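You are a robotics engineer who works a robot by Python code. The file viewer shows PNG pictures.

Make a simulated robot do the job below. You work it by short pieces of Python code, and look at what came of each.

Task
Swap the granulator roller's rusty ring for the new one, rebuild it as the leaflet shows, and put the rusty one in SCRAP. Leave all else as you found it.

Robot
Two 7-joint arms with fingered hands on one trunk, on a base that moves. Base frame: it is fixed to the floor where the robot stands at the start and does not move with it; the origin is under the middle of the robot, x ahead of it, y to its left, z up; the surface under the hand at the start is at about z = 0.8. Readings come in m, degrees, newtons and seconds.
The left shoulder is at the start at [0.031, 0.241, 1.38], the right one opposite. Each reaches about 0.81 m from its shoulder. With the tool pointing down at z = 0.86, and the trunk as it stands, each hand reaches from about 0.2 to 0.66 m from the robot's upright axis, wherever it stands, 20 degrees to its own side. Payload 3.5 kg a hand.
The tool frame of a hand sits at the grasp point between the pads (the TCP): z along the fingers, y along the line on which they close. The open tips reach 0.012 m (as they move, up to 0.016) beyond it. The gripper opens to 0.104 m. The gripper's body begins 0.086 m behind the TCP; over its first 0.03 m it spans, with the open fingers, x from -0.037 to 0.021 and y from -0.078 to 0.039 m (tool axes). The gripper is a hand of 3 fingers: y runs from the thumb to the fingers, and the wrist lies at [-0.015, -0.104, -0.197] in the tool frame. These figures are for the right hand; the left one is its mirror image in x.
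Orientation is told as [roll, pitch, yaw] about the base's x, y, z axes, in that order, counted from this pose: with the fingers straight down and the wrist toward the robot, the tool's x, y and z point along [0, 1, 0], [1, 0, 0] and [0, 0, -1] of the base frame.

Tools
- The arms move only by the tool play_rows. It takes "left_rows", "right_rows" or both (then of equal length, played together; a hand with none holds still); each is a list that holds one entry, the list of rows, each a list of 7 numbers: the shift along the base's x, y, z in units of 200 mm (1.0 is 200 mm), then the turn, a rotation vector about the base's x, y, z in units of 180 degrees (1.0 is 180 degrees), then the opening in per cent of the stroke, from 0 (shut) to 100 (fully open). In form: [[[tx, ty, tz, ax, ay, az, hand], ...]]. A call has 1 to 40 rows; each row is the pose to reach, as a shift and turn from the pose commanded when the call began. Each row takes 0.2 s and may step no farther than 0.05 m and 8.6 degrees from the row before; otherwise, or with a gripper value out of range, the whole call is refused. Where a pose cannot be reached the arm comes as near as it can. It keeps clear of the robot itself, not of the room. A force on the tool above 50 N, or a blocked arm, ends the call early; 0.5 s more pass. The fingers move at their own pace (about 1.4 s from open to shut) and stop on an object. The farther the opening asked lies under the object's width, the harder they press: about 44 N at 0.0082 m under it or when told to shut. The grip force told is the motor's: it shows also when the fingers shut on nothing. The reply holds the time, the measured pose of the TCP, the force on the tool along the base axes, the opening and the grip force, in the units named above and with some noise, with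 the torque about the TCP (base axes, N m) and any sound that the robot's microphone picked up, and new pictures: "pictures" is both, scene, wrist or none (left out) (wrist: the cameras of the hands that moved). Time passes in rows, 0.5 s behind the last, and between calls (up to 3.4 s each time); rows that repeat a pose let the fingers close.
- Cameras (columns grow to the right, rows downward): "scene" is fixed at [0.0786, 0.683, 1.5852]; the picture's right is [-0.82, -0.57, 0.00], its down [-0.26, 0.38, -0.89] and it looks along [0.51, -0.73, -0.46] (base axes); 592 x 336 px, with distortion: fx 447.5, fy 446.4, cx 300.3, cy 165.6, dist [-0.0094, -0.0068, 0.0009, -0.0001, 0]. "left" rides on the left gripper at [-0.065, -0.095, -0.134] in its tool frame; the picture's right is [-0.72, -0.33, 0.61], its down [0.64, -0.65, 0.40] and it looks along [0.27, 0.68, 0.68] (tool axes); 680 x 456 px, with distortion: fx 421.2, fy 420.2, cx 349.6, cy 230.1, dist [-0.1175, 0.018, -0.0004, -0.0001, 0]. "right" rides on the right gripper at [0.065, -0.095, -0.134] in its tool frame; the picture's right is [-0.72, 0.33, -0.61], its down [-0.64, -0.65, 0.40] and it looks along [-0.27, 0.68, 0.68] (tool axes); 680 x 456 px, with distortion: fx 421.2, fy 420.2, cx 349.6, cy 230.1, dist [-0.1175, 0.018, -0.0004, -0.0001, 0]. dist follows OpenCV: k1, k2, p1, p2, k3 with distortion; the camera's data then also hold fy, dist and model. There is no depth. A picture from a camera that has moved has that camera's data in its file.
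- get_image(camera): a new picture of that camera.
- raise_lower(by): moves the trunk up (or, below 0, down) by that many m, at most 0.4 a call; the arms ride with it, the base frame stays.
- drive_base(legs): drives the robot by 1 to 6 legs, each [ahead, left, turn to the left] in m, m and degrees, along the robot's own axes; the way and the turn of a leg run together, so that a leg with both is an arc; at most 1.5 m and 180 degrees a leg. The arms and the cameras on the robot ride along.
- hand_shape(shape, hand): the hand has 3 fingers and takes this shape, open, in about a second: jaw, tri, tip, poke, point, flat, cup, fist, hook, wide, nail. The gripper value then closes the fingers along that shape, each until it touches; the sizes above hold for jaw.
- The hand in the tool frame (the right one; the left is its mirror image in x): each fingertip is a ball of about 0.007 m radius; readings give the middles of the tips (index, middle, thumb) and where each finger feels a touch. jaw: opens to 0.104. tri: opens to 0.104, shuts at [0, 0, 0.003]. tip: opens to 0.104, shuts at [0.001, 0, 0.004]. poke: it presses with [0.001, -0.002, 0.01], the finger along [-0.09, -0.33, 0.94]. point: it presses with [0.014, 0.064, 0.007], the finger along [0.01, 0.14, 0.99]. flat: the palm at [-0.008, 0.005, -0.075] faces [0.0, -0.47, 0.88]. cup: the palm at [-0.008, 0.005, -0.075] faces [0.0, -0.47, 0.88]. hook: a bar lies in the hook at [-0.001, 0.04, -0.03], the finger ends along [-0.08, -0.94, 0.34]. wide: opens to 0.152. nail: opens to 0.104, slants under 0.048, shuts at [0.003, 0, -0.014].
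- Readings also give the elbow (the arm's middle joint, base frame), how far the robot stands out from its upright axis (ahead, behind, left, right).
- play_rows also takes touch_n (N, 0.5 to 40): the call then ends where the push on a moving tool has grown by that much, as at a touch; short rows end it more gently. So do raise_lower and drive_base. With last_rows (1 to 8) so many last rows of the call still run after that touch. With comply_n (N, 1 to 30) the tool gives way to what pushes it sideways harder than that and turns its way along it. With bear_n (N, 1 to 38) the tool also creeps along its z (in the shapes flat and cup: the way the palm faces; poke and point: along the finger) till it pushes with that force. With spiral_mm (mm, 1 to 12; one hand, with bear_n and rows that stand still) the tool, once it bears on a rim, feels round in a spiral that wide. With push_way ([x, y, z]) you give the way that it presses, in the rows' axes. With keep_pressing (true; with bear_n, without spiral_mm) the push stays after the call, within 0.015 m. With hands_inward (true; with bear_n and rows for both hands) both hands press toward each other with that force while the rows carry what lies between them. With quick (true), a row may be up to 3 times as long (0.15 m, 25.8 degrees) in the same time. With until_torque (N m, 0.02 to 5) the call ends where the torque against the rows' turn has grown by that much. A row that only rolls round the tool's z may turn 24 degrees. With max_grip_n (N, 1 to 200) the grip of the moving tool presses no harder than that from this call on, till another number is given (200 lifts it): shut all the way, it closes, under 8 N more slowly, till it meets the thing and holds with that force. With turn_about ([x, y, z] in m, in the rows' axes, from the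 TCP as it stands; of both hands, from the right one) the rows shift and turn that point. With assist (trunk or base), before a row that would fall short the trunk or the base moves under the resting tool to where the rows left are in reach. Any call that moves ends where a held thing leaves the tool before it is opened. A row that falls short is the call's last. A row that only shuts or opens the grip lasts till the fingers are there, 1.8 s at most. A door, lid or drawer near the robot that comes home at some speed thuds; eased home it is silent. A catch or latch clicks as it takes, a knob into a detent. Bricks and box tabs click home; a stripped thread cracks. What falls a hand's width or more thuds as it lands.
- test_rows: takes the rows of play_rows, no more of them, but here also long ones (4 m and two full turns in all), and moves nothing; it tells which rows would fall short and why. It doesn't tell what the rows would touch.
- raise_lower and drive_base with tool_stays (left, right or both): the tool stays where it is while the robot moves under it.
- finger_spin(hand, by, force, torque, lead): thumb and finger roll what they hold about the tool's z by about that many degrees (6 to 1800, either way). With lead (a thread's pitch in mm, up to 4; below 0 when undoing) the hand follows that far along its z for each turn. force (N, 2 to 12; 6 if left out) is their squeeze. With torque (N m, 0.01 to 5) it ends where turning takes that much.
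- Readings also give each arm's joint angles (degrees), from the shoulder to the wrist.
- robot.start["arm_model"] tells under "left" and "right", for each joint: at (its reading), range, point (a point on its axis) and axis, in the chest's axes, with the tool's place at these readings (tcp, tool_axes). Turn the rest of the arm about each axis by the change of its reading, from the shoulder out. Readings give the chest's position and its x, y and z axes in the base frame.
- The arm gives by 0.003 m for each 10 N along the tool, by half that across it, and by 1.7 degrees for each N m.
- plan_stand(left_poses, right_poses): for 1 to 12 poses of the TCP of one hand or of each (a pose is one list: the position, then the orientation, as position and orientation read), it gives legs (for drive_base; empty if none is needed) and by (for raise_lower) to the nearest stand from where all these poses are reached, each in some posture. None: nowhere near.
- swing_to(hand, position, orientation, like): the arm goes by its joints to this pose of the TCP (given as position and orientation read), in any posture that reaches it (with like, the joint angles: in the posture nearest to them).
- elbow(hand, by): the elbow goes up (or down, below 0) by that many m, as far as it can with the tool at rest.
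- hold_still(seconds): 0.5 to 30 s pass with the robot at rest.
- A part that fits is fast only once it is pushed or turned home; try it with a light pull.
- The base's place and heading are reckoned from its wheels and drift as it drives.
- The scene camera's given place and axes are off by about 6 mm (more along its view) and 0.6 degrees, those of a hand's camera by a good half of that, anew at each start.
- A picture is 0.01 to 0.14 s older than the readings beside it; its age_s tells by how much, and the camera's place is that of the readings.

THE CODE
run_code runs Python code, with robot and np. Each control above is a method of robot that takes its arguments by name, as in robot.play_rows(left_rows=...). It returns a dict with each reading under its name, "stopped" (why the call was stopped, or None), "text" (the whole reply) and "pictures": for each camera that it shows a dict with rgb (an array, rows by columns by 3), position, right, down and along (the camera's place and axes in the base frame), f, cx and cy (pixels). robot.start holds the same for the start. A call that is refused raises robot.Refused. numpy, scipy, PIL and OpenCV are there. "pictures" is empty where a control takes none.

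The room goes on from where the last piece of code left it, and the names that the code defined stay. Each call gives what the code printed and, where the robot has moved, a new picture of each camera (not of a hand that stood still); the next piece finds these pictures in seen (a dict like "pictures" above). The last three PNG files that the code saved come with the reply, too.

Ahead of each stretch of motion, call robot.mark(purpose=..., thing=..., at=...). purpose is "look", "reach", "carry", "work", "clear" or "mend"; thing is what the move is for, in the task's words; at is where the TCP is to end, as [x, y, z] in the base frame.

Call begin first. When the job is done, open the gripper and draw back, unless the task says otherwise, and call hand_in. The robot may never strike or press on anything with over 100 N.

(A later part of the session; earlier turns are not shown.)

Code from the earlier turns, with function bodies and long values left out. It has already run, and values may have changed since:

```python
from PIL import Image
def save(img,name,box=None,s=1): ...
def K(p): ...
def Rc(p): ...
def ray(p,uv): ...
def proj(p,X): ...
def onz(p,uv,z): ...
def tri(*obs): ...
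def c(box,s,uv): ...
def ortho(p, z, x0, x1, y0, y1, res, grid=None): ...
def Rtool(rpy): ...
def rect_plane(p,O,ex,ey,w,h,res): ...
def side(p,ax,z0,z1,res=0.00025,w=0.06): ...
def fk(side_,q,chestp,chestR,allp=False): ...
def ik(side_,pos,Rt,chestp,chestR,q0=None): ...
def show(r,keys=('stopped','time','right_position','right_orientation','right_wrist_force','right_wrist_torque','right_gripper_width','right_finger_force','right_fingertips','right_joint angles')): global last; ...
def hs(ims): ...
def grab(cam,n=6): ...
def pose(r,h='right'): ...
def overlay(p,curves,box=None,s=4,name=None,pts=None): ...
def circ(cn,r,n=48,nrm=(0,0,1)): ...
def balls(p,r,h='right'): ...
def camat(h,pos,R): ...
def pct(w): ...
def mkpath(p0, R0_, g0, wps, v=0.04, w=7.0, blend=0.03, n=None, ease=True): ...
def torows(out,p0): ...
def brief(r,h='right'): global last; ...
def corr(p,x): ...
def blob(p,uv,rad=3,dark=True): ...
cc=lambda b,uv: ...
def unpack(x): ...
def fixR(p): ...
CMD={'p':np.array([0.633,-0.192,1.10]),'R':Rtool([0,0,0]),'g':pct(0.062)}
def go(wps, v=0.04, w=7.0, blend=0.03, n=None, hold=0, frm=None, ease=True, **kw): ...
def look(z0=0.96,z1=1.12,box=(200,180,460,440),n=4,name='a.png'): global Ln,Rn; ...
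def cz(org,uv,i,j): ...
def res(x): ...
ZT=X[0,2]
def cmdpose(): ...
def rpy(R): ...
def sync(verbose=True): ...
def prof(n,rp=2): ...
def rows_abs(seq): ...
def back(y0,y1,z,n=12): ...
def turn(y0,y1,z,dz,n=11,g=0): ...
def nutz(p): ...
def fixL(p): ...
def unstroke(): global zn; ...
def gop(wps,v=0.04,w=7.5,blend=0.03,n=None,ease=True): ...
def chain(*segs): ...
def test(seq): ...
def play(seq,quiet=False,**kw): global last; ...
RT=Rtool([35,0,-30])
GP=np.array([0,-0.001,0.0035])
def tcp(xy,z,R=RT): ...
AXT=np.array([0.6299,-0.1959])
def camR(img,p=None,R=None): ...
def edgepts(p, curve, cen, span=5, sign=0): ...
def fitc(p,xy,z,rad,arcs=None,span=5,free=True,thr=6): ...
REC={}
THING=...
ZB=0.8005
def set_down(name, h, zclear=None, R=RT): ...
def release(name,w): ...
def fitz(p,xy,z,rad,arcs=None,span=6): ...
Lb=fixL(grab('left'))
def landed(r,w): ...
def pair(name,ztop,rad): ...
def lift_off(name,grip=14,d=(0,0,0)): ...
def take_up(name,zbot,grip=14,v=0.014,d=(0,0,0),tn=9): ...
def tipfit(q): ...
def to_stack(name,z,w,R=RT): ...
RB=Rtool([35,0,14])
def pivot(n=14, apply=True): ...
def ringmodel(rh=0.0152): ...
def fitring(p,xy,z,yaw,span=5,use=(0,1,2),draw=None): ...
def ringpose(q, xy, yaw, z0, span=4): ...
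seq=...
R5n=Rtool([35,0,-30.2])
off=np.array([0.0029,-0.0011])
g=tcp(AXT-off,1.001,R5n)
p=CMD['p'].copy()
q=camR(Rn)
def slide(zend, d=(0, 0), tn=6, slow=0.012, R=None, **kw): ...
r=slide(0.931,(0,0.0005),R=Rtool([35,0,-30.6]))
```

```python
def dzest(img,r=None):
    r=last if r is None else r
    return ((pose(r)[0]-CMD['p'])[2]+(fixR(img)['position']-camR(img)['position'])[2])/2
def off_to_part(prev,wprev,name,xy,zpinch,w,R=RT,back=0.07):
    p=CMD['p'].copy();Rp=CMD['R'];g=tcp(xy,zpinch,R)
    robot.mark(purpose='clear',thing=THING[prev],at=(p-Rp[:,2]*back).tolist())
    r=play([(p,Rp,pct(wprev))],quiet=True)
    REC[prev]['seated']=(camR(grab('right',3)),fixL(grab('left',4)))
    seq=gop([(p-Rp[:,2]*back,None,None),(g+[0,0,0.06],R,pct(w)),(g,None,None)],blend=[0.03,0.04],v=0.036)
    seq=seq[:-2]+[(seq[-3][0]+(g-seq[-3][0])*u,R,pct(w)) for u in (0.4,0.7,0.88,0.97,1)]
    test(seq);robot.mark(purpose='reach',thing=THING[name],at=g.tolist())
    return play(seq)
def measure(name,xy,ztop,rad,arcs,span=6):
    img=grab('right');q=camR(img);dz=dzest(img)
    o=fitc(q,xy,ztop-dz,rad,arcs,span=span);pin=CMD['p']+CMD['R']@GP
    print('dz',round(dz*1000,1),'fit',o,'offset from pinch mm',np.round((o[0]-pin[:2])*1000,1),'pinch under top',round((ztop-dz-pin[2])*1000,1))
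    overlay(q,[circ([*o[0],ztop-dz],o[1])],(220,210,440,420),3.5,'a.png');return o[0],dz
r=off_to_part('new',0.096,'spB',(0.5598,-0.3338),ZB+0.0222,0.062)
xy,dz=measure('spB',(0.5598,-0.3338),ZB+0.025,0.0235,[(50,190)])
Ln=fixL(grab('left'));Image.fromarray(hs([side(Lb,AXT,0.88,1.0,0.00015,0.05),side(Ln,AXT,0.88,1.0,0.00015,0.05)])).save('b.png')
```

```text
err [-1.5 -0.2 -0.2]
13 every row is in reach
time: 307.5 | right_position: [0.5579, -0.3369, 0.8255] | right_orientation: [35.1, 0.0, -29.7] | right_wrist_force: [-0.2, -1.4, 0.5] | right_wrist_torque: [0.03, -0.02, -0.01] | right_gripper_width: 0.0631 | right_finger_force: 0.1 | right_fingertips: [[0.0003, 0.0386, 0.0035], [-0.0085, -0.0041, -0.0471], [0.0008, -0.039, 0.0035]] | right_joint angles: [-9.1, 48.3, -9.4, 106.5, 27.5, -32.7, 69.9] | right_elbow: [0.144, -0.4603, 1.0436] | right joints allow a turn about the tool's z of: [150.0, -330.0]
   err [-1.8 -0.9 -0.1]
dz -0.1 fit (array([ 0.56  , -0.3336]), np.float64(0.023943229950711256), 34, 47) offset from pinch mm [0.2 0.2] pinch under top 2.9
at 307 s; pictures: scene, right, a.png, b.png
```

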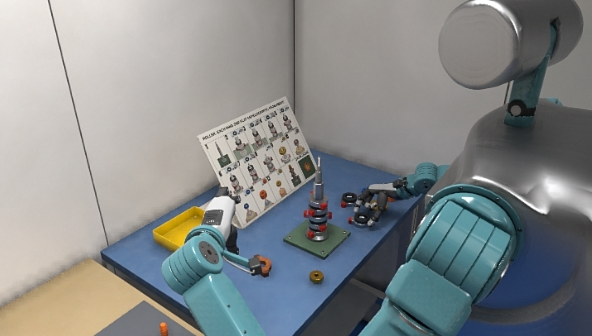

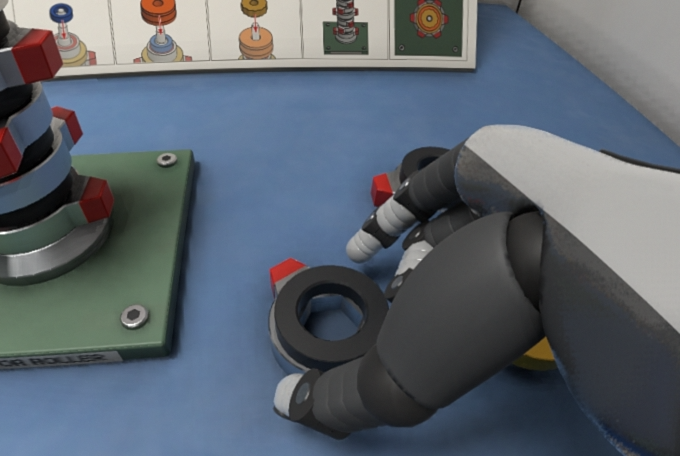

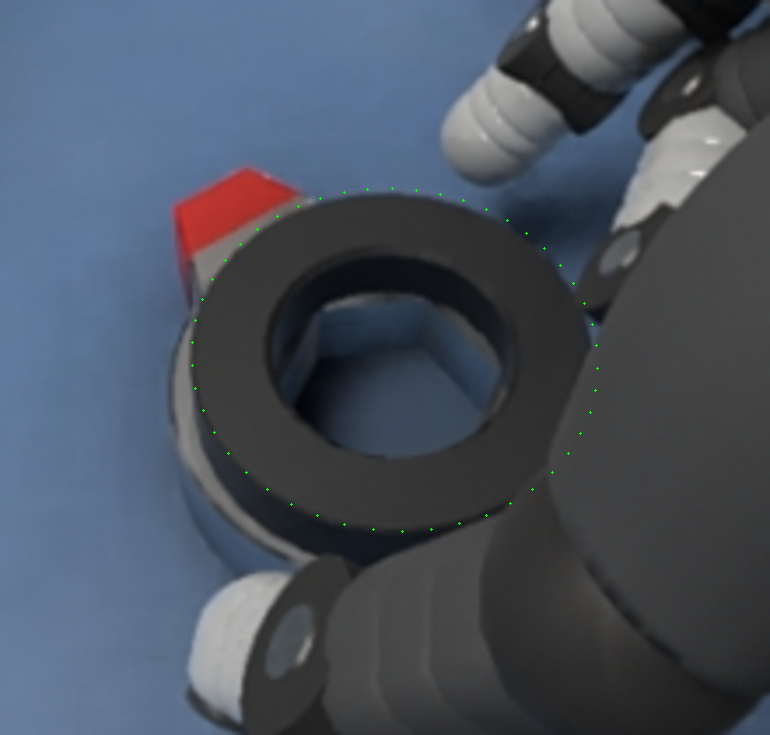

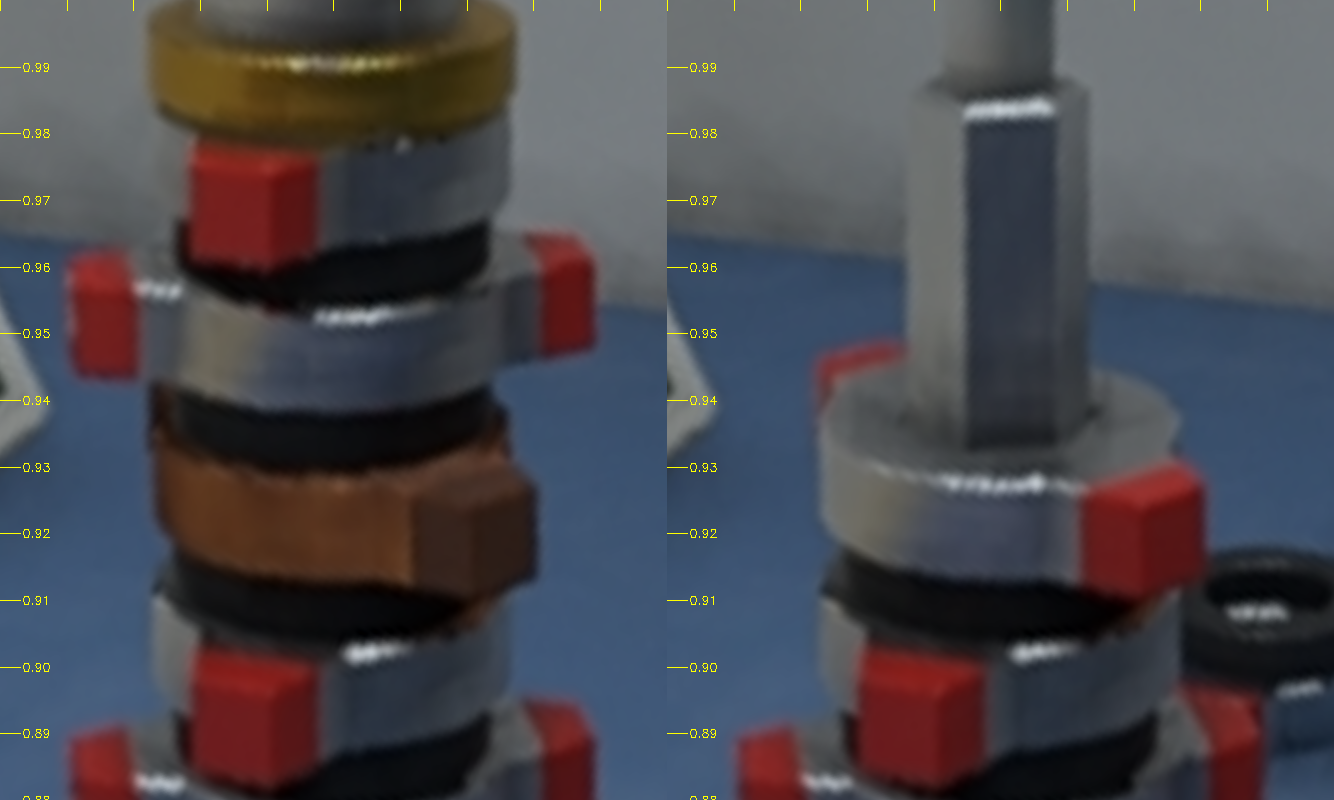

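```python
def pinch(name,grip,d=(0,0,0)):
    old=REC.get(name,{});r=lift_off(name,grip,np.array(d,float));REC[name+'_2']=REC[name];REC[name]=old
    return r['right_finger_force']>4
def bring(name,h,R=RT,xy=None,zend=None):
    # to the shaft's tip, the part's underside 10 mm over it
    p=CMD['p'].copy();g=tcp(AXT if xy is None else xy,ZT+0.010+h,R)
    d=p-g;d[2]=0;d/=np.linalg.norm(d)
    seq=gop([(p+[0,0,0.06],None,0),(g+d*0.075+[0,0,0.008],R,0),(g+[0,0,0.002],None,0)],blend=[0.035,0.04],v=0.038)+[(g,R,0)]
    test(seq);robot.mark(purpose='carry',thing=THING[name],at=tcp(AXT,zend,R).tolist())
    return play(seq)
def lower(z,d=(0,0),R=None,v=0.02):
    R=CMD['R'] if R is None else R;p=CMD['p'].copy();g=np.r_[p[:2]+d,z-(R@GP)[2]]
    return play(gop([(np.r_[g[:2],p[2]-0.3*(p[2]-g[2])],R,0),(g,None,0)],v=v,blend=0.006))
if pinch('spB',12):
    r=bring('spB',0.007,RB,zend=0.9425)
    q=camR(grab('right'));o=fitc(q,AXT,ZT+0.02,0.0235,[(40,230)]);print('in hand',o)
    if r['right_finger_force']>4 and np.linalg.norm(o[0]-AXT)<0.003:
        r=lower(0.9975,AXT-o[0])
        look(0.94,1.08,box=(220,170,460,420));q=camR(Rn)
        print(tipfit(q),fitc(q,AXT,1.0005,0.0235,[(70,230)],span=4),fitc(q,AXT,1.0005,0.015,[(80,330)],span=3),dzest(grab('right',1)))
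```

```text
time: 309.6 | right_position: [0.5579, -0.3369, 0.8254] | right_orientation: [35.1, 0.0, -29.7] | right_wrist_force: [0.4, 0.4, 0.1] | right_mean force: [0.33, -0.4, -0.01] | right_wrist_torque: [0.03, 0.0, 0.01] | right_gripper_width: 0.0408 | right_finger_force: 12.0 | right_fingertips: [[0.0007, 0.0266, 0.0046], [-0.0089, -0.0044, -0.0547], [-0.0005, -0.03, 0.0027]] | right_touch: [[-0.0006, 0.0231, 0.0054], -, [-0.0007, -0.0237, 0.0036]] | right_joint angles: [-9.1, 48.3, -9.4, 106.5, 27.5, -32.7, 69.9] | right_elbow: [0.144, -0.4603, 1.0436] | right joints allow a turn about the tool's z of: [150.0, -330.0]
   err [-1.8 -0.9 -0.2]
13 every row is in reach
time: 312.5 | right_position: [0.6308, -0.198, 1.0845] | right_orientation: [35.2, 0.0, 13.9] | right_wrist_force: [0.0, -0.1, -1.7] | right_wrist_torque: [-0.03, 0.02, -0.02] | right_gripper_width: 0.0403 | right_finger_force: 12.1 | right_fingertips: [[0.0007, 0.0266, 0.0046], [-0.0092, -0.0033, -0.0577], [-0.0005, -0.03, 0.0027]] | right_touch: [[0.0012, 0.0233, 0.0036], -, [0.0, -0.0249, 0.0035]] | right_joint angles: [50.9, 49.3, -29.8, 102.7, 80.7, -69.5, 31.7] | right_elbow: [0.3344, -0.4616, 1.1231] | right joints allow a turn about the tool's z of: [150.0, -100.0]
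   err [-0.6 -0.4  1.9]
in hand (array([ 0.6281, -0.1957]), np.float64(0.02336774493623511), 42, 63)
time: 314.3 | right_position: [0.6322, -0.1981, 0.9994] | right_orientation: [35.2, 0.0, 13.9] | right_wrist_force: [-0.7, 0.0, -1.4] | right_wrist_torque: [0.02, 0.02, 0.05] | right_gripper_width: 0.0403 | right_finger_force: 12.1 | right_fingertips: [[0.0007, 0.0266, 0.0046], [-0.0092, -0.0033, -0.0577], [-0.0005, -0.03, 0.0027]] | right_touch: [[0.0007, 0.0221, 0.0043], -, [0.0006, -0.0248, 0.0024]] | right_joint angles: [41.2, 47.8, -31.3, 99.1, 77.7, -60.3, 24.3] | right_elbow: [0.311, -0.455, 1.091] | right joints allow a turn about the tool's z of: [160.0, -100.0]
   err [-0.9 -0.2 -1. ]
(array([ 0.6299, -0.1964]), np.float64(0.003977133606909533), 111, 120) (array([ 0.6297, -0.1955]), np.float64(0.023004350071492805), 32, 53) (array([ 0.6303, -0.1961]), np.float64(0.015144025325924232), 56, 84) -0.0002371677459099275
at 314 s; pictures: scene, right, a.png
```

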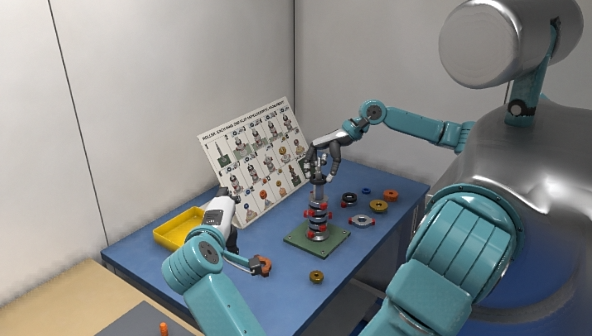

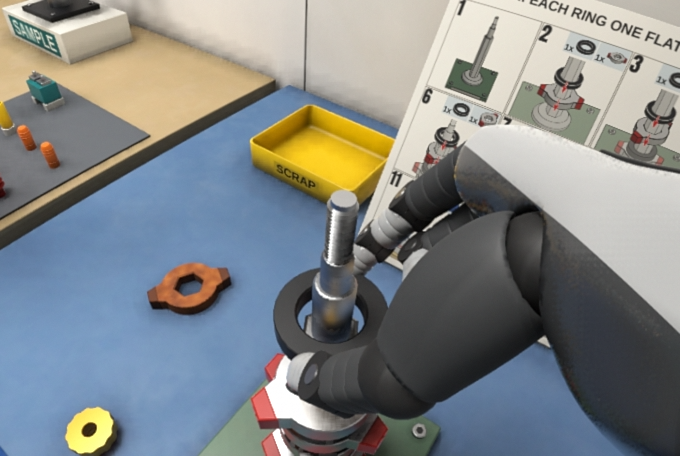

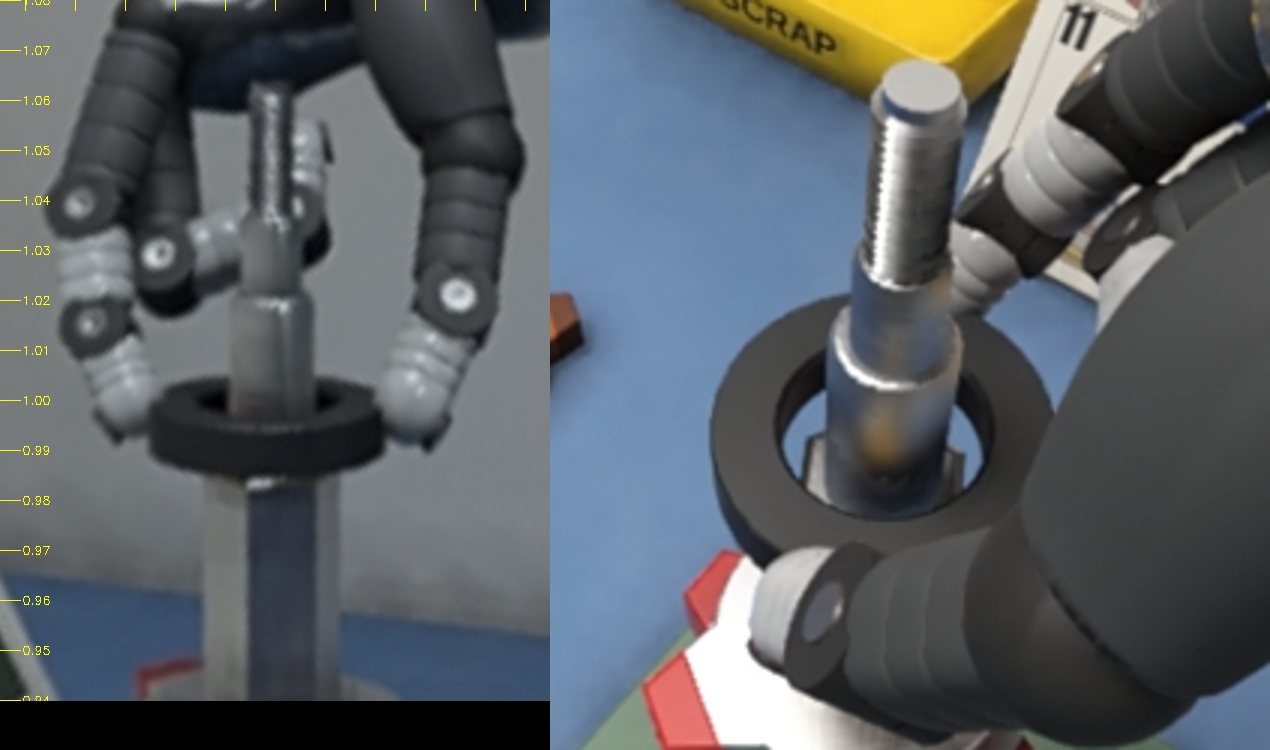

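```python
r=slide(0.9425,(-0.0009,-0.0004),tn=5)
look(0.90,1.02,box=(220,170,460,420))
```

```text
time: 318.3 | right_position: [0.6322, -0.1997, 0.9457] | right_orientation: [35.2, -0.1, 13.9] | right_wrist_force: [0.7, 0.0, 1.6] | right_wrist_torque: [0.03, -0.02, 0.0] | right_gripper_width: 0.0403 | right_finger_force: 11.8 | right_fingertips: [[0.0005, 0.0271, 0.004], [-0.0092, -0.0033, -0.0577], [0.0012, -0.0305, 0.0025]] | right_touch: [[0.0005, 0.0229, 0.0044], -, [0.0016, -0.0244, 0.0027]] | right_joint angles: [36.2, 45.8, -32.2, 94.8, 76.9, -54.9, 18.3] | right_elbow: [0.2979, -0.4452, 1.0722] | right joints allow a turn about the tool's z of: [150.0, -80.0] | stopped in row 17 (right hand): the force on the tool changed by as much as was asked; the commanded pose now lies on the row's line, as far along as the tool got
STOPPED at [ 0.6322 -0.1983  0.9457] off line 0.0014
pivot - tracked (mm) [-0.73 -0.18  0.36] n 14 rms 0.27
pinch line at 0.9431888479366692 expected 0.9425
at 318 s; pictures: scene, right, a.png
```

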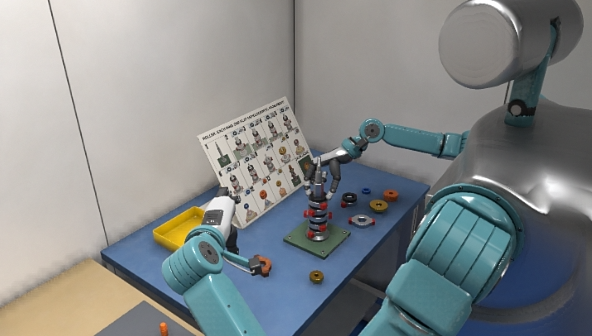

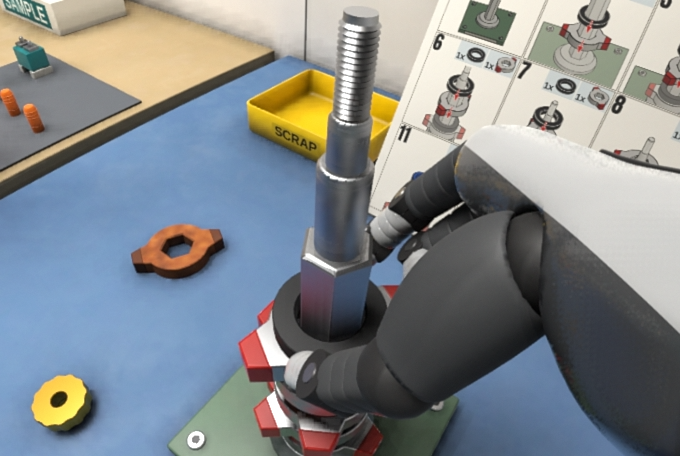

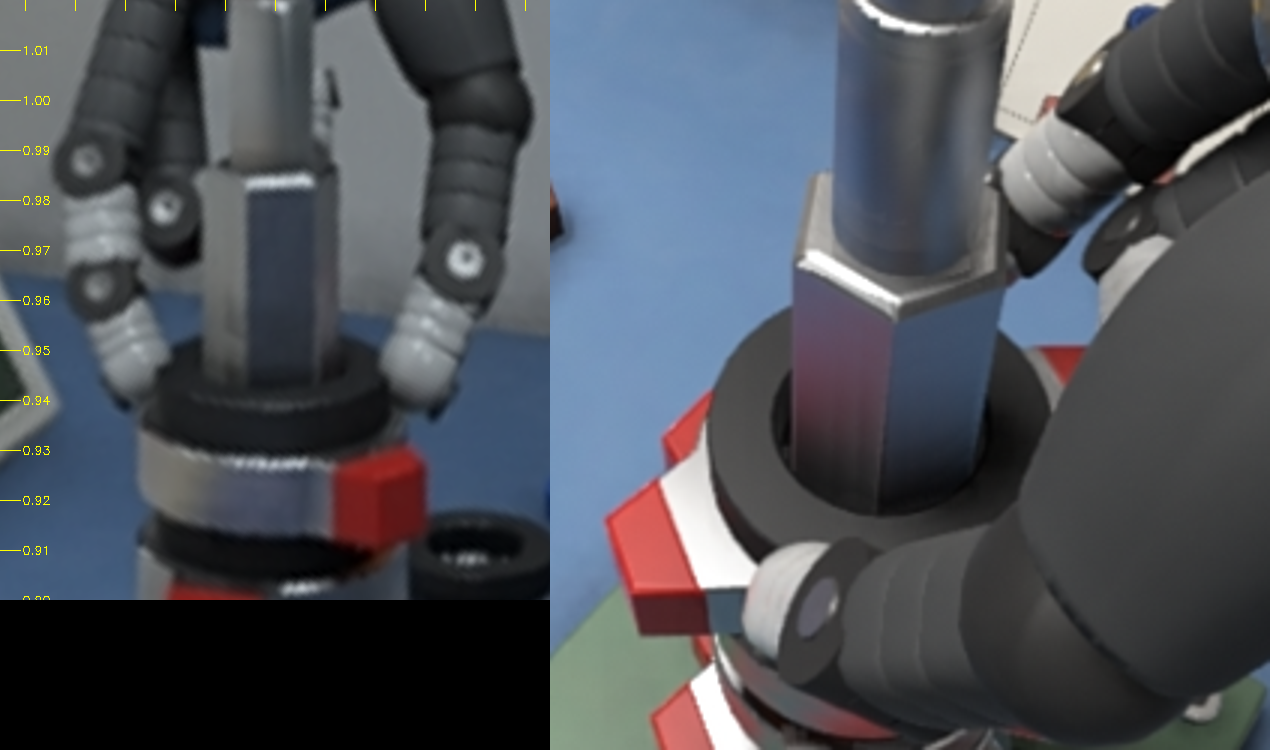

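```python
def measring(xy,yaw,ztop):
    img=grab('right');q=camR(img);dz=dzest(img)
    o=fitring(q,xy,ztop-dz,yaw,span=5,draw='a.png');pin=CMD['p']+CMD['R']@GP
    print('dz',round(dz*1000,1),'fit',o,'offset from pinch mm',np.round((o[0]-pin[:2])*1000,1),'pinch under top',round((ztop-dz-pin[2])*1000,1));return o,dz
r=off_to_part('spB',0.062,'ring6',(0.5607,-0.3341),ZB+0.0108,0.068)
o,dz=measring((0.5607,-0.3341),29.6,ZB+0.015)
```

```text
err [-0.1 -1.4 -0.9]
14 every row is in reach
time: 322.7 | right_position: [0.5606, -0.336, 0.8143] | right_orientation: [35.3, 0.0, -29.8] | right_wrist_force: [0.0, 0.9, -0.4] | right_wrist_torque: [-0.04, 0.02, 0.03] | right_gripper_width: 0.0702 | right_finger_force: 0.0 | right_fingertips: [[0.0002, 0.0415, 0.0044], [-0.0081, -0.0041, -0.0486], [-0.0004, -0.0409, 0.0028]] | right_joint angles: [-8.2, 46.9, -10.4, 104.4, 26.7, -31.5, 69.3] | right_elbow: [0.146, -0.4555, 1.0385] | right joints allow a turn about the tool's z of: [150.0, -330.0]
   err [0.  0.3 0.1]
dz 0.1 fit (array([ 0.5595, -0.334 ]), np.float64(29.79), array([ 0.15, -0.19, -0.48]), 87, 118) offset from pinch mm [-1.2  0.1] pinch under top 4.1
at 323 s; pictures: scene, right, a.png
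```

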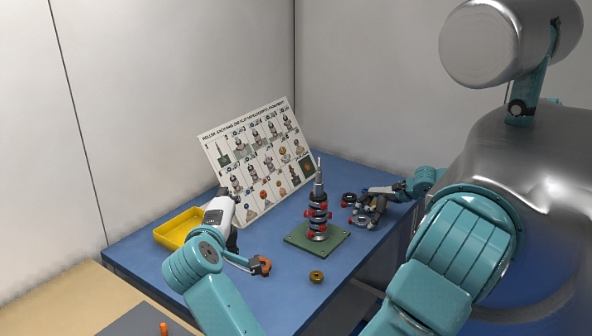

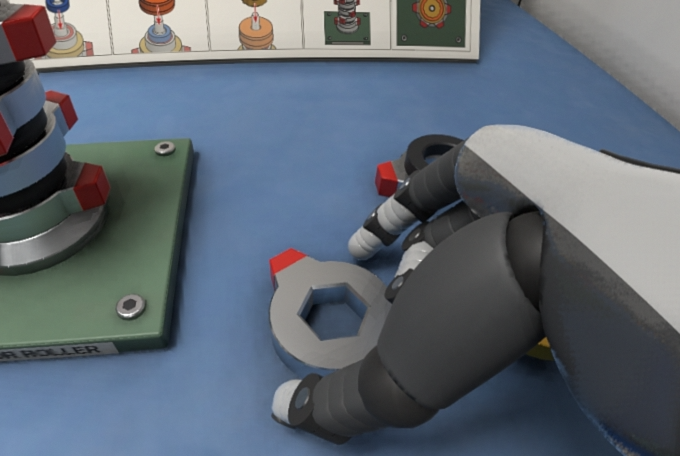

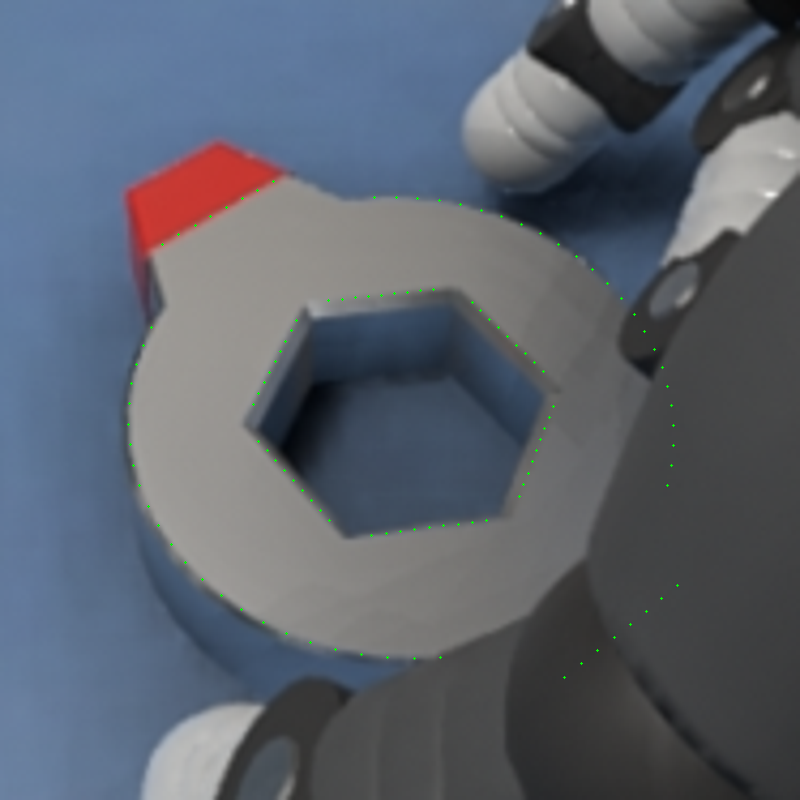

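```python
if pinch('ring6',16,(-0.0005,0.0001,-0.0007)):
    r=bring('ring6',0.0105,RT,zend=0.956)
    q=camR(grab('right'));o=fitring(q,AXT,ZT+0.025,29.6,span=6);print('in hand',o)
    if r['right_finger_force']>4 and np.linalg.norm(o[0]-AXT)<0.003:
        r=lower(1.001,AXT-o[0],R=Rtool([35,0,-30+np.clip(29.25-o[1],-3,3)]))
        look(0.94,1.08,box=(220,170,460,420));q=camR(Rn)
        print(tipfit(q),fitring(q,AXT,1.0055,29.3,draw='b.png',span=4),dzest(grab('right',1)))
```

```text
time: 324.8 | right_position: [0.5597, -0.3362, 0.8139] | right_orientation: [35.3, 0.0, -29.8] | right_wrist_force: [0.3, -0.2, 0.8] | right_mean force: [0.13, -0.4, -0.01] | right_wrist_torque: [-0.02, 0.0, 0.04] | right_gripper_width: 0.0475 | right_finger_force: 16.0 | right_fingertips: [[-0.0007, 0.0309, 0.0041], [-0.0091, -0.0043, -0.0557], [0.0003, -0.032, 0.0031]] | right_touch: [[0.0003, 0.0272, 0.0038], -, [-0.0004, -0.0269, 0.0029]] | right_joint angles: [-8.4, 46.9, -10.4, 104.2, 26.7, -31.2, 69.2] | right_elbow: [0.146, -0.4555, 1.0385] | right joints allow a turn about the tool's z of: [150.0, -330.0]
   err [-0.4  0.   0.4]
13 every row is in reach
time: 327.7 | right_position: [0.6286, -0.1991, 1.0849] | right_orientation: [35.3, 0.1, -29.8] | right_wrist_force: [-0.1, -0.4, -3.0] | right_wrist_torque: [-0.03, -0.01, 0.04] | right_gripper_width: 0.0467 | right_finger_force: 15.5 | right_fingertips: [[-0.0007, 0.0309, 0.0041], [-0.0095, -0.0016, -0.0586], [-0.001, -0.0318, 0.0028]] | right_touch: [[-0.0004, 0.027, 0.0037], -, [-0.0007, -0.0263, 0.0036]] | right_joint angles: [41.9, 41.2, -25.8, 127.3, 33.3, -90.2, 86.2] | right_elbow: [0.3262, -0.4306, 1.0758] | right joints allow a turn about the tool's z of: [90.0, -240.0]
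   err [-1.2 -1.  -1.2]
in hand (array([ 0.6297, -0.1953]), np.float64(31.37), array([ 0.3 ,  0.27, -0.56]), 77, 118)
time: 329.4 | right_position: [0.6301, -0.1985, 1.0045] | right_orientation: [35.0, -0.4, -31.9] | right_wrist_force: [0.7, -0.6, -2.9] | right_wrist_torque: [-0.04, 0.02, 0.03] | right_gripper_width: 0.0467 | right_finger_force: 15.8 | right_fingertips: [[-0.0007, 0.0309, 0.0041], [-0.0095, -0.0016, -0.0586], [0.0005, -0.0311, 0.0025]] | right_touch: [[0.0008, 0.0274, 0.0044], -, [0.0011, -0.0257, 0.0034]] | right_joint angles: [30.6, 41.2, -29.8, 124.2, 21.7, -78.6, 88.5] | right_elbow: [0.2896, -0.4284, 1.0454] | right joints allow a turn about the tool's z of: [90.0, -60.0]
   err [0.2 0.3 0.6]
(array([ 0.6293, -0.1959]), np.float64(0.003907824301775174), 108, 120) (array([ 0.6308, -0.1954]), np.float64(27.27), array([ 0.28,  0.25, -0.75]), 65, 118) 6.0211384581898564e-05
at 329 s; pictures: scene, right, a.png, b.png
```

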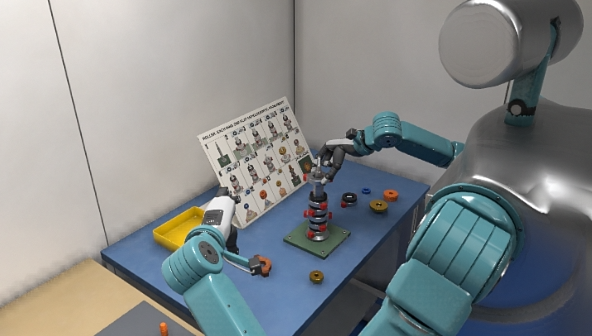

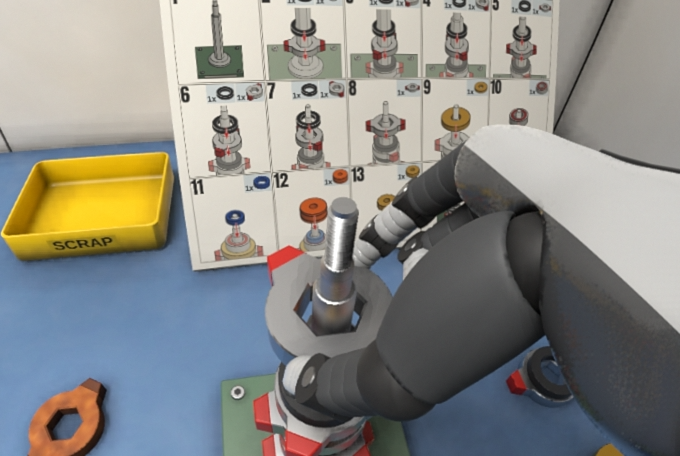

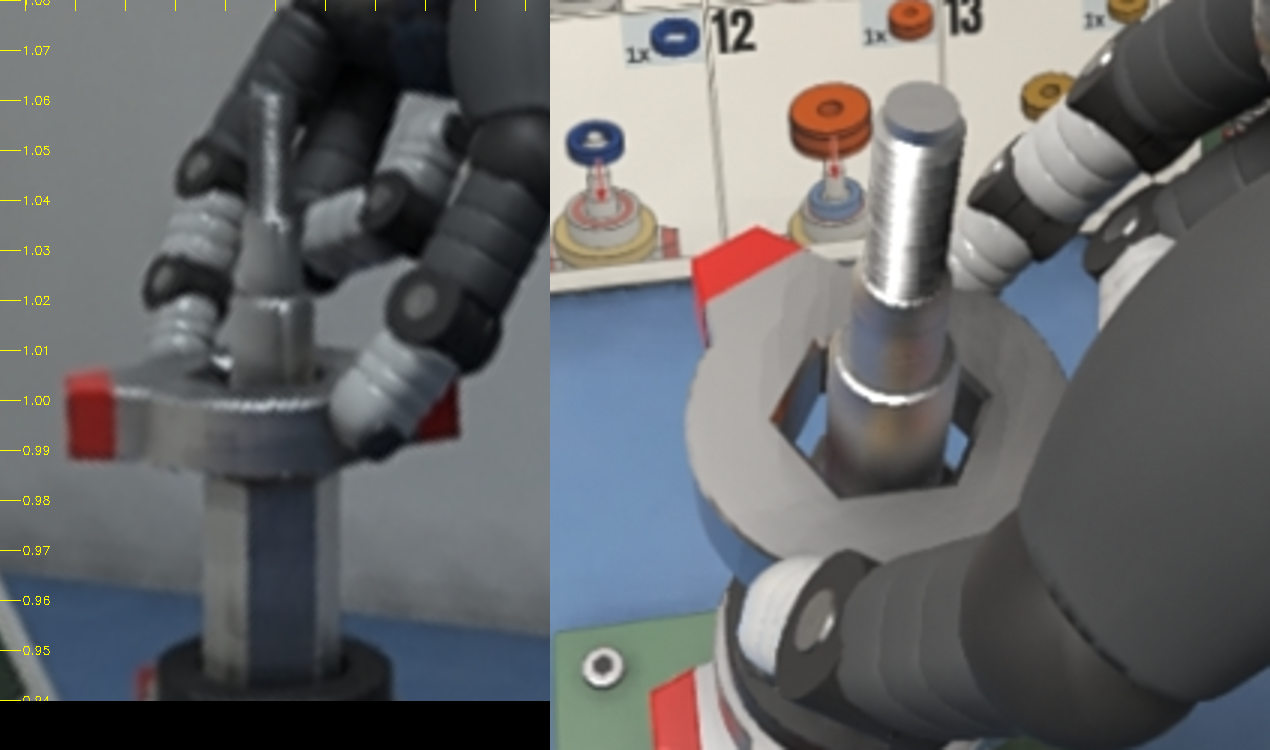

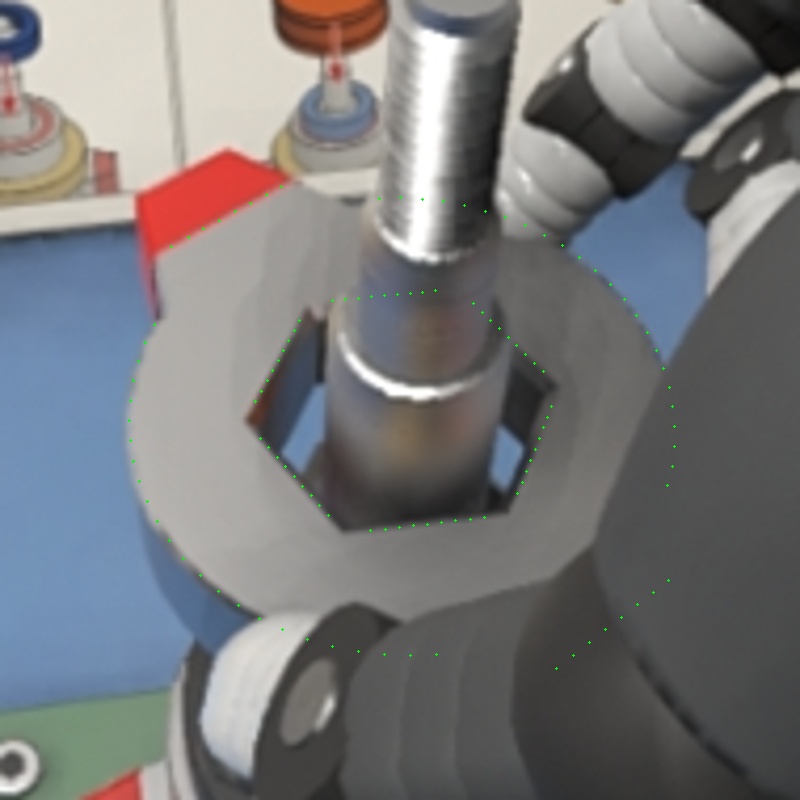

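```python
r=slide(0.9555,(-0.0016,-0.0005),tn=6,R=Rtool([35,0,-30.5]))
look(0.90,1.02,box=(220,170,460,420))
```

```text
time: 333.1 | right_position: [0.6279, -0.1987, 0.9598] | right_orientation: [35.2, -0.4, -30.3] | right_wrist_force: [0.1, -0.3, 0.8] | right_wrist_torque: [0.03, 0.02, -0.01] | right_gripper_width: 0.0464 | right_finger_force: 15.9 | right_fingertips: [[-0.0007, 0.0309, 0.0041], [-0.0095, -0.0016, -0.0586], [0.0005, -0.0311, 0.0025]] | right_touch: [[-0.0001, 0.0268, 0.0038], -, [0.0009, -0.0257, 0.0032]] | right_joint angles: [25.3, 41.9, -31.2, 120.6, 18.6, -69.5, 88.2] | right_elbow: [0.2688, -0.4321, 1.0413] | right joints allow a turn about the tool's z of: [100.0, -60.0] | stopped in row 15 (right hand): the force on the tool changed by as much as was asked; the commanded pose now lies on the row's line, as far along as the tool got
STOPPED at [ 0.6283 -0.1993  0.9598] off line 0.0007
pivot - tracked (mm) [-0.72 -0.1  -0.49] n 14 rms 0.3
pinch line at 0.9564446589233772 expected 0.9555
at 333 s; pictures: scene, right, a.png
```

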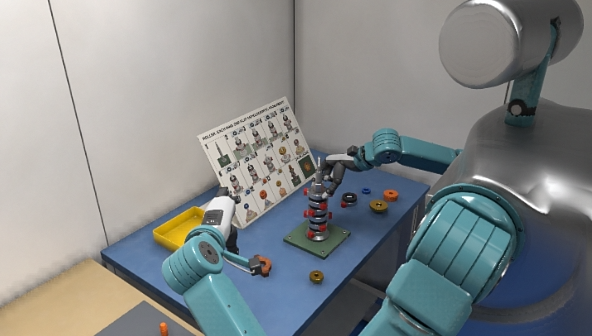

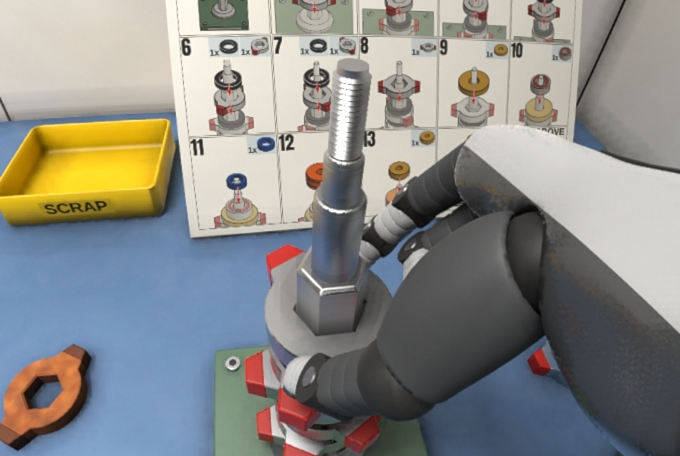

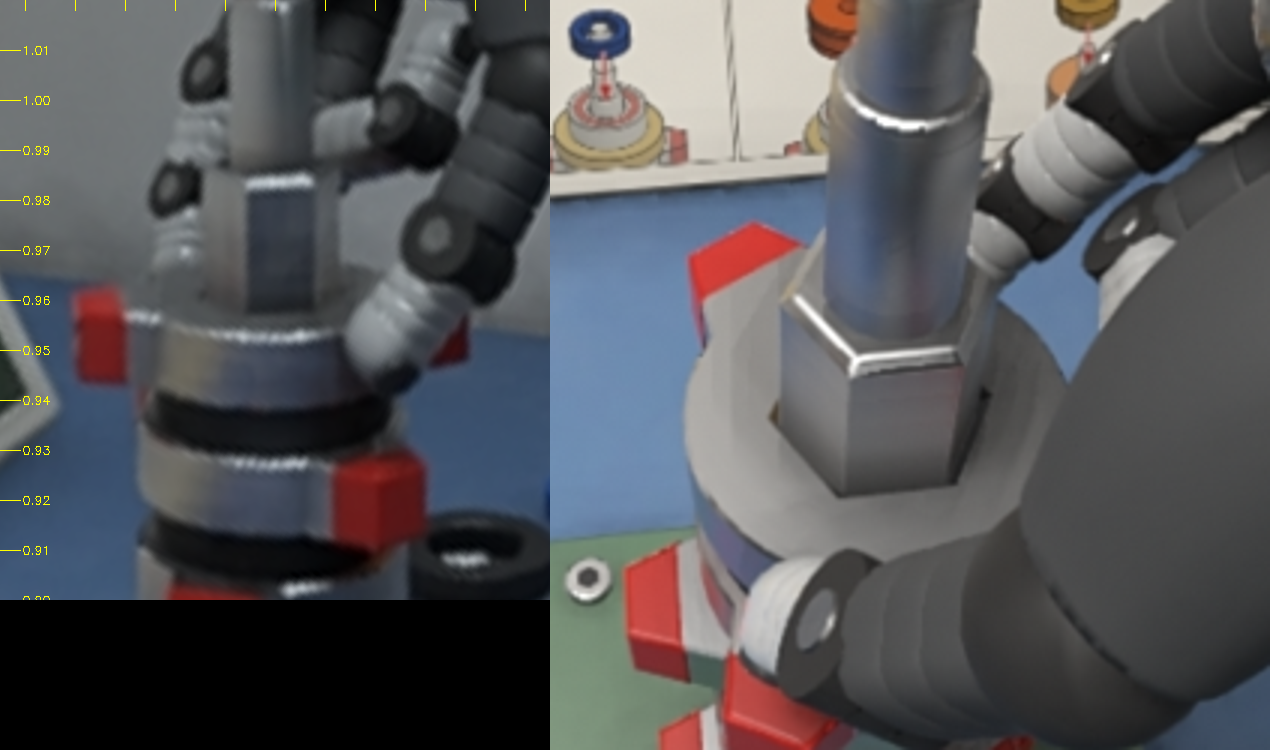

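```python
r=off_to_part('ring6',0.068,'spA',(0.6488,-0.414),ZB+0.0222,0.062)
xy,dz=measure('spA',(0.6488,-0.414),ZB+0.025,0.0235,[(10,190)])
```

```text
err [-0.6  0.6  0.4]
15 every row is in reach
time: 337.6 | right_position: [0.6472, -0.4156, 0.8265] | right_orientation: [35.0, -0.1, -30.2] | right_wrist_force: [0.6, -0.3, -0.3] | right_wrist_torque: [-0.03, 0.01, -0.01] | right_gripper_width: 0.0634 | right_finger_force: 0.0 | right_fingertips: [[0.0005, 0.038, 0.0042], [-0.01, -0.005, -0.0471], [0.0001, -0.038, 0.003]] | right_joint angles: [18.3, 54.8, -29.1, 78.8, 57.4, -23.5, 49.2] | right_elbow: [0.2327, -0.4784, 1.076] | right joints allow a turn about the tool's z of: [110.0, 0.0]
   err [-1.5  0.6  0.9]
dz 0.5 fit (array([ 0.6483, -0.4146]), np.float64(0.023402235913508332), 47, 60) offset from pinch mm [-0.5 -0.6] pinch under top 2.3
at 338 s; pictures: scene, right, a.png
```

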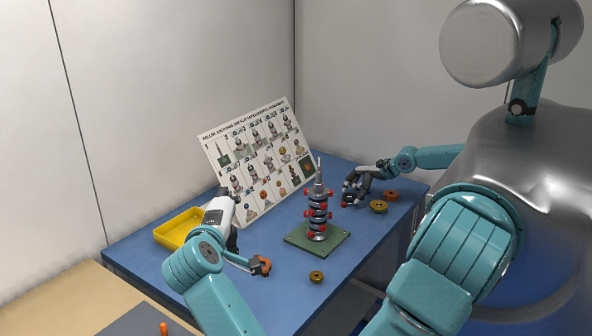

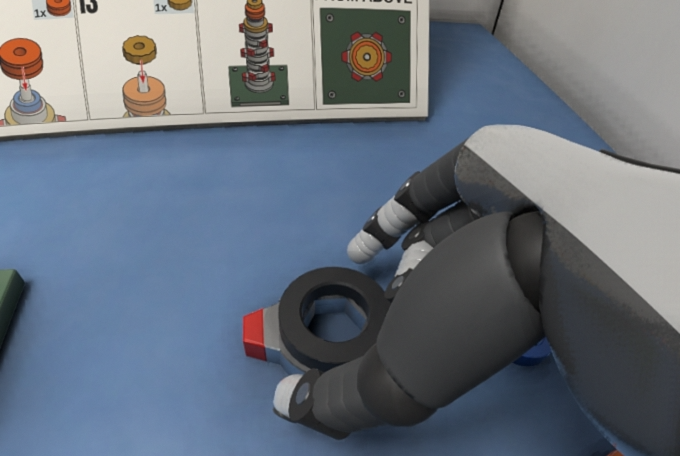

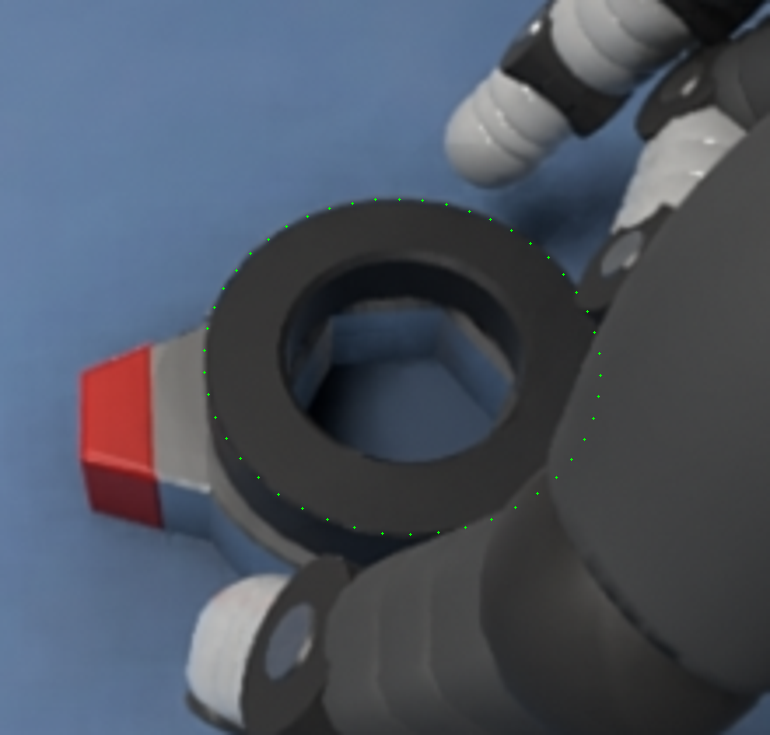

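```python
if pinch('spA',12,(-0.0003,-0.0004,-0.0004)):
    r=bring('spA',0.0073,RT,zend=0.9678)
    q=camR(grab('right'));o=fitc(q,AXT,ZT+0.02,0.0235,[(10,190)]);print('in hand',o)
    if r['right_finger_force']>4 and np.linalg.norm(o[0]-AXT)<0.003:
        r=lower(0.998,AXT-o[0]+[-0.0005,0])
        look(0.94,1.08,box=(220,170,460,420));q=camR(Rn)
        print(tipfit(q),fitc(q,AXT,1.0005,0.0235,[(20,190)],span=4),fitc(q,AXT,1.0005,0.015,[(40,290)],span=3),dzest(grab('right',1)))
```

```text
time: 339.6 | right_position: [0.6465, -0.415, 0.8265] | right_orientation: [34.9, -0.1, -30.1] | right_wrist_force: [-0.5, 0.4, -0.4] | right_mean force: [0.02, -0.24, 0.23] | right_wrist_torque: [0.02, -0.01, 0.0] | right_gripper_width: 0.0395 | right_finger_force: 11.9 | right_fingertips: [[-0.0001, 0.0265, 0.0041], [-0.0094, -0.0038, -0.055], [-0.0002, -0.0314, 0.0024]] | right_touch: [[-0.0007, 0.0226, 0.0051], -, [0.0, -0.0257, 0.0034]] | right_joint angles: [18.1, 54.9, -29.0, 78.9, 57.4, -23.5, 49.3] | right_elbow: [0.2296, -0.4794, 1.0766] | right joints allow a turn about the tool's z of: [110.0, 0.0]
   err [-1.9  1.6  1.3]
13 every row is in reach
time: 342.5 | right_position: [0.6299, -0.1981, 1.0823] | right_orientation: [34.8, -0.1, -29.8] | right_wrist_force: [0.7, 0.8, -0.7] | right_wrist_torque: [-0.02, -0.01, -0.02] | right_gripper_width: 0.0395 | right_finger_force: 11.9 | right_fingertips: [[-0.0001, 0.0265, 0.0041], [-0.009, -0.0037, -0.0583], [-0.0002, -0.0314, 0.0024]] | right_touch: [[-0.0008, 0.0222, 0.0036], -, [0.0006, -0.0248, 0.0021]] | right_joint angles: [45.6, 45.8, -32.0, 126.8, 35.2, -86.7, 90.7] | right_elbow: [0.3253, -0.447, 1.0985] | right joints allow a turn about the tool's z of: [90.0, -60.0]
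   err [ 0.1  0.  -0.6]
in hand (array([ 0.6275, -0.1943]), np.float64(0.022729367653326945), 36, 60)
time: 344.4 | right_position: [0.6313, -0.1988, 1.0011] | right_orientation: [34.8, -0.2, -29.7] | right_wrist_force: [-0.5, 0.4, -0.4] | right_wrist_torque: [-0.03, 0.0, -0.02] | right_gripper_width: 0.0395 | right_finger_force: 12.3 | right_fingertips: [[-0.0001, 0.0265, 0.0041], [-0.009, -0.0037, -0.0583], [-0.0002, -0.0314, 0.0024]] | right_touch: [[0.0002, 0.0214, 0.0042], -, [-0.0006, -0.025, 0.0028]] | right_joint angles: [33.8, 45.8, -34.6, 123.1, 25.1, -74.2, 91.0] | right_elbow: [0.2926, -0.4461, 1.0657] | right joints allow a turn about the tool's z of: [100.0, -50.0]
   err [-0.4  0.9  0.2]
(array([ 0.6293, -0.1972]), np.float64(0.003927841446302159), 109, 120) (array([ 0.6291, -0.1965]), np.float64(0.023381915397204973), 28, 57) (array([ 0.6299, -0.197 ]), np.float64(0.01495899419583101), 62, 83) -0.0001872693472433351
at 344 s; pictures: scene, right, a.png
```

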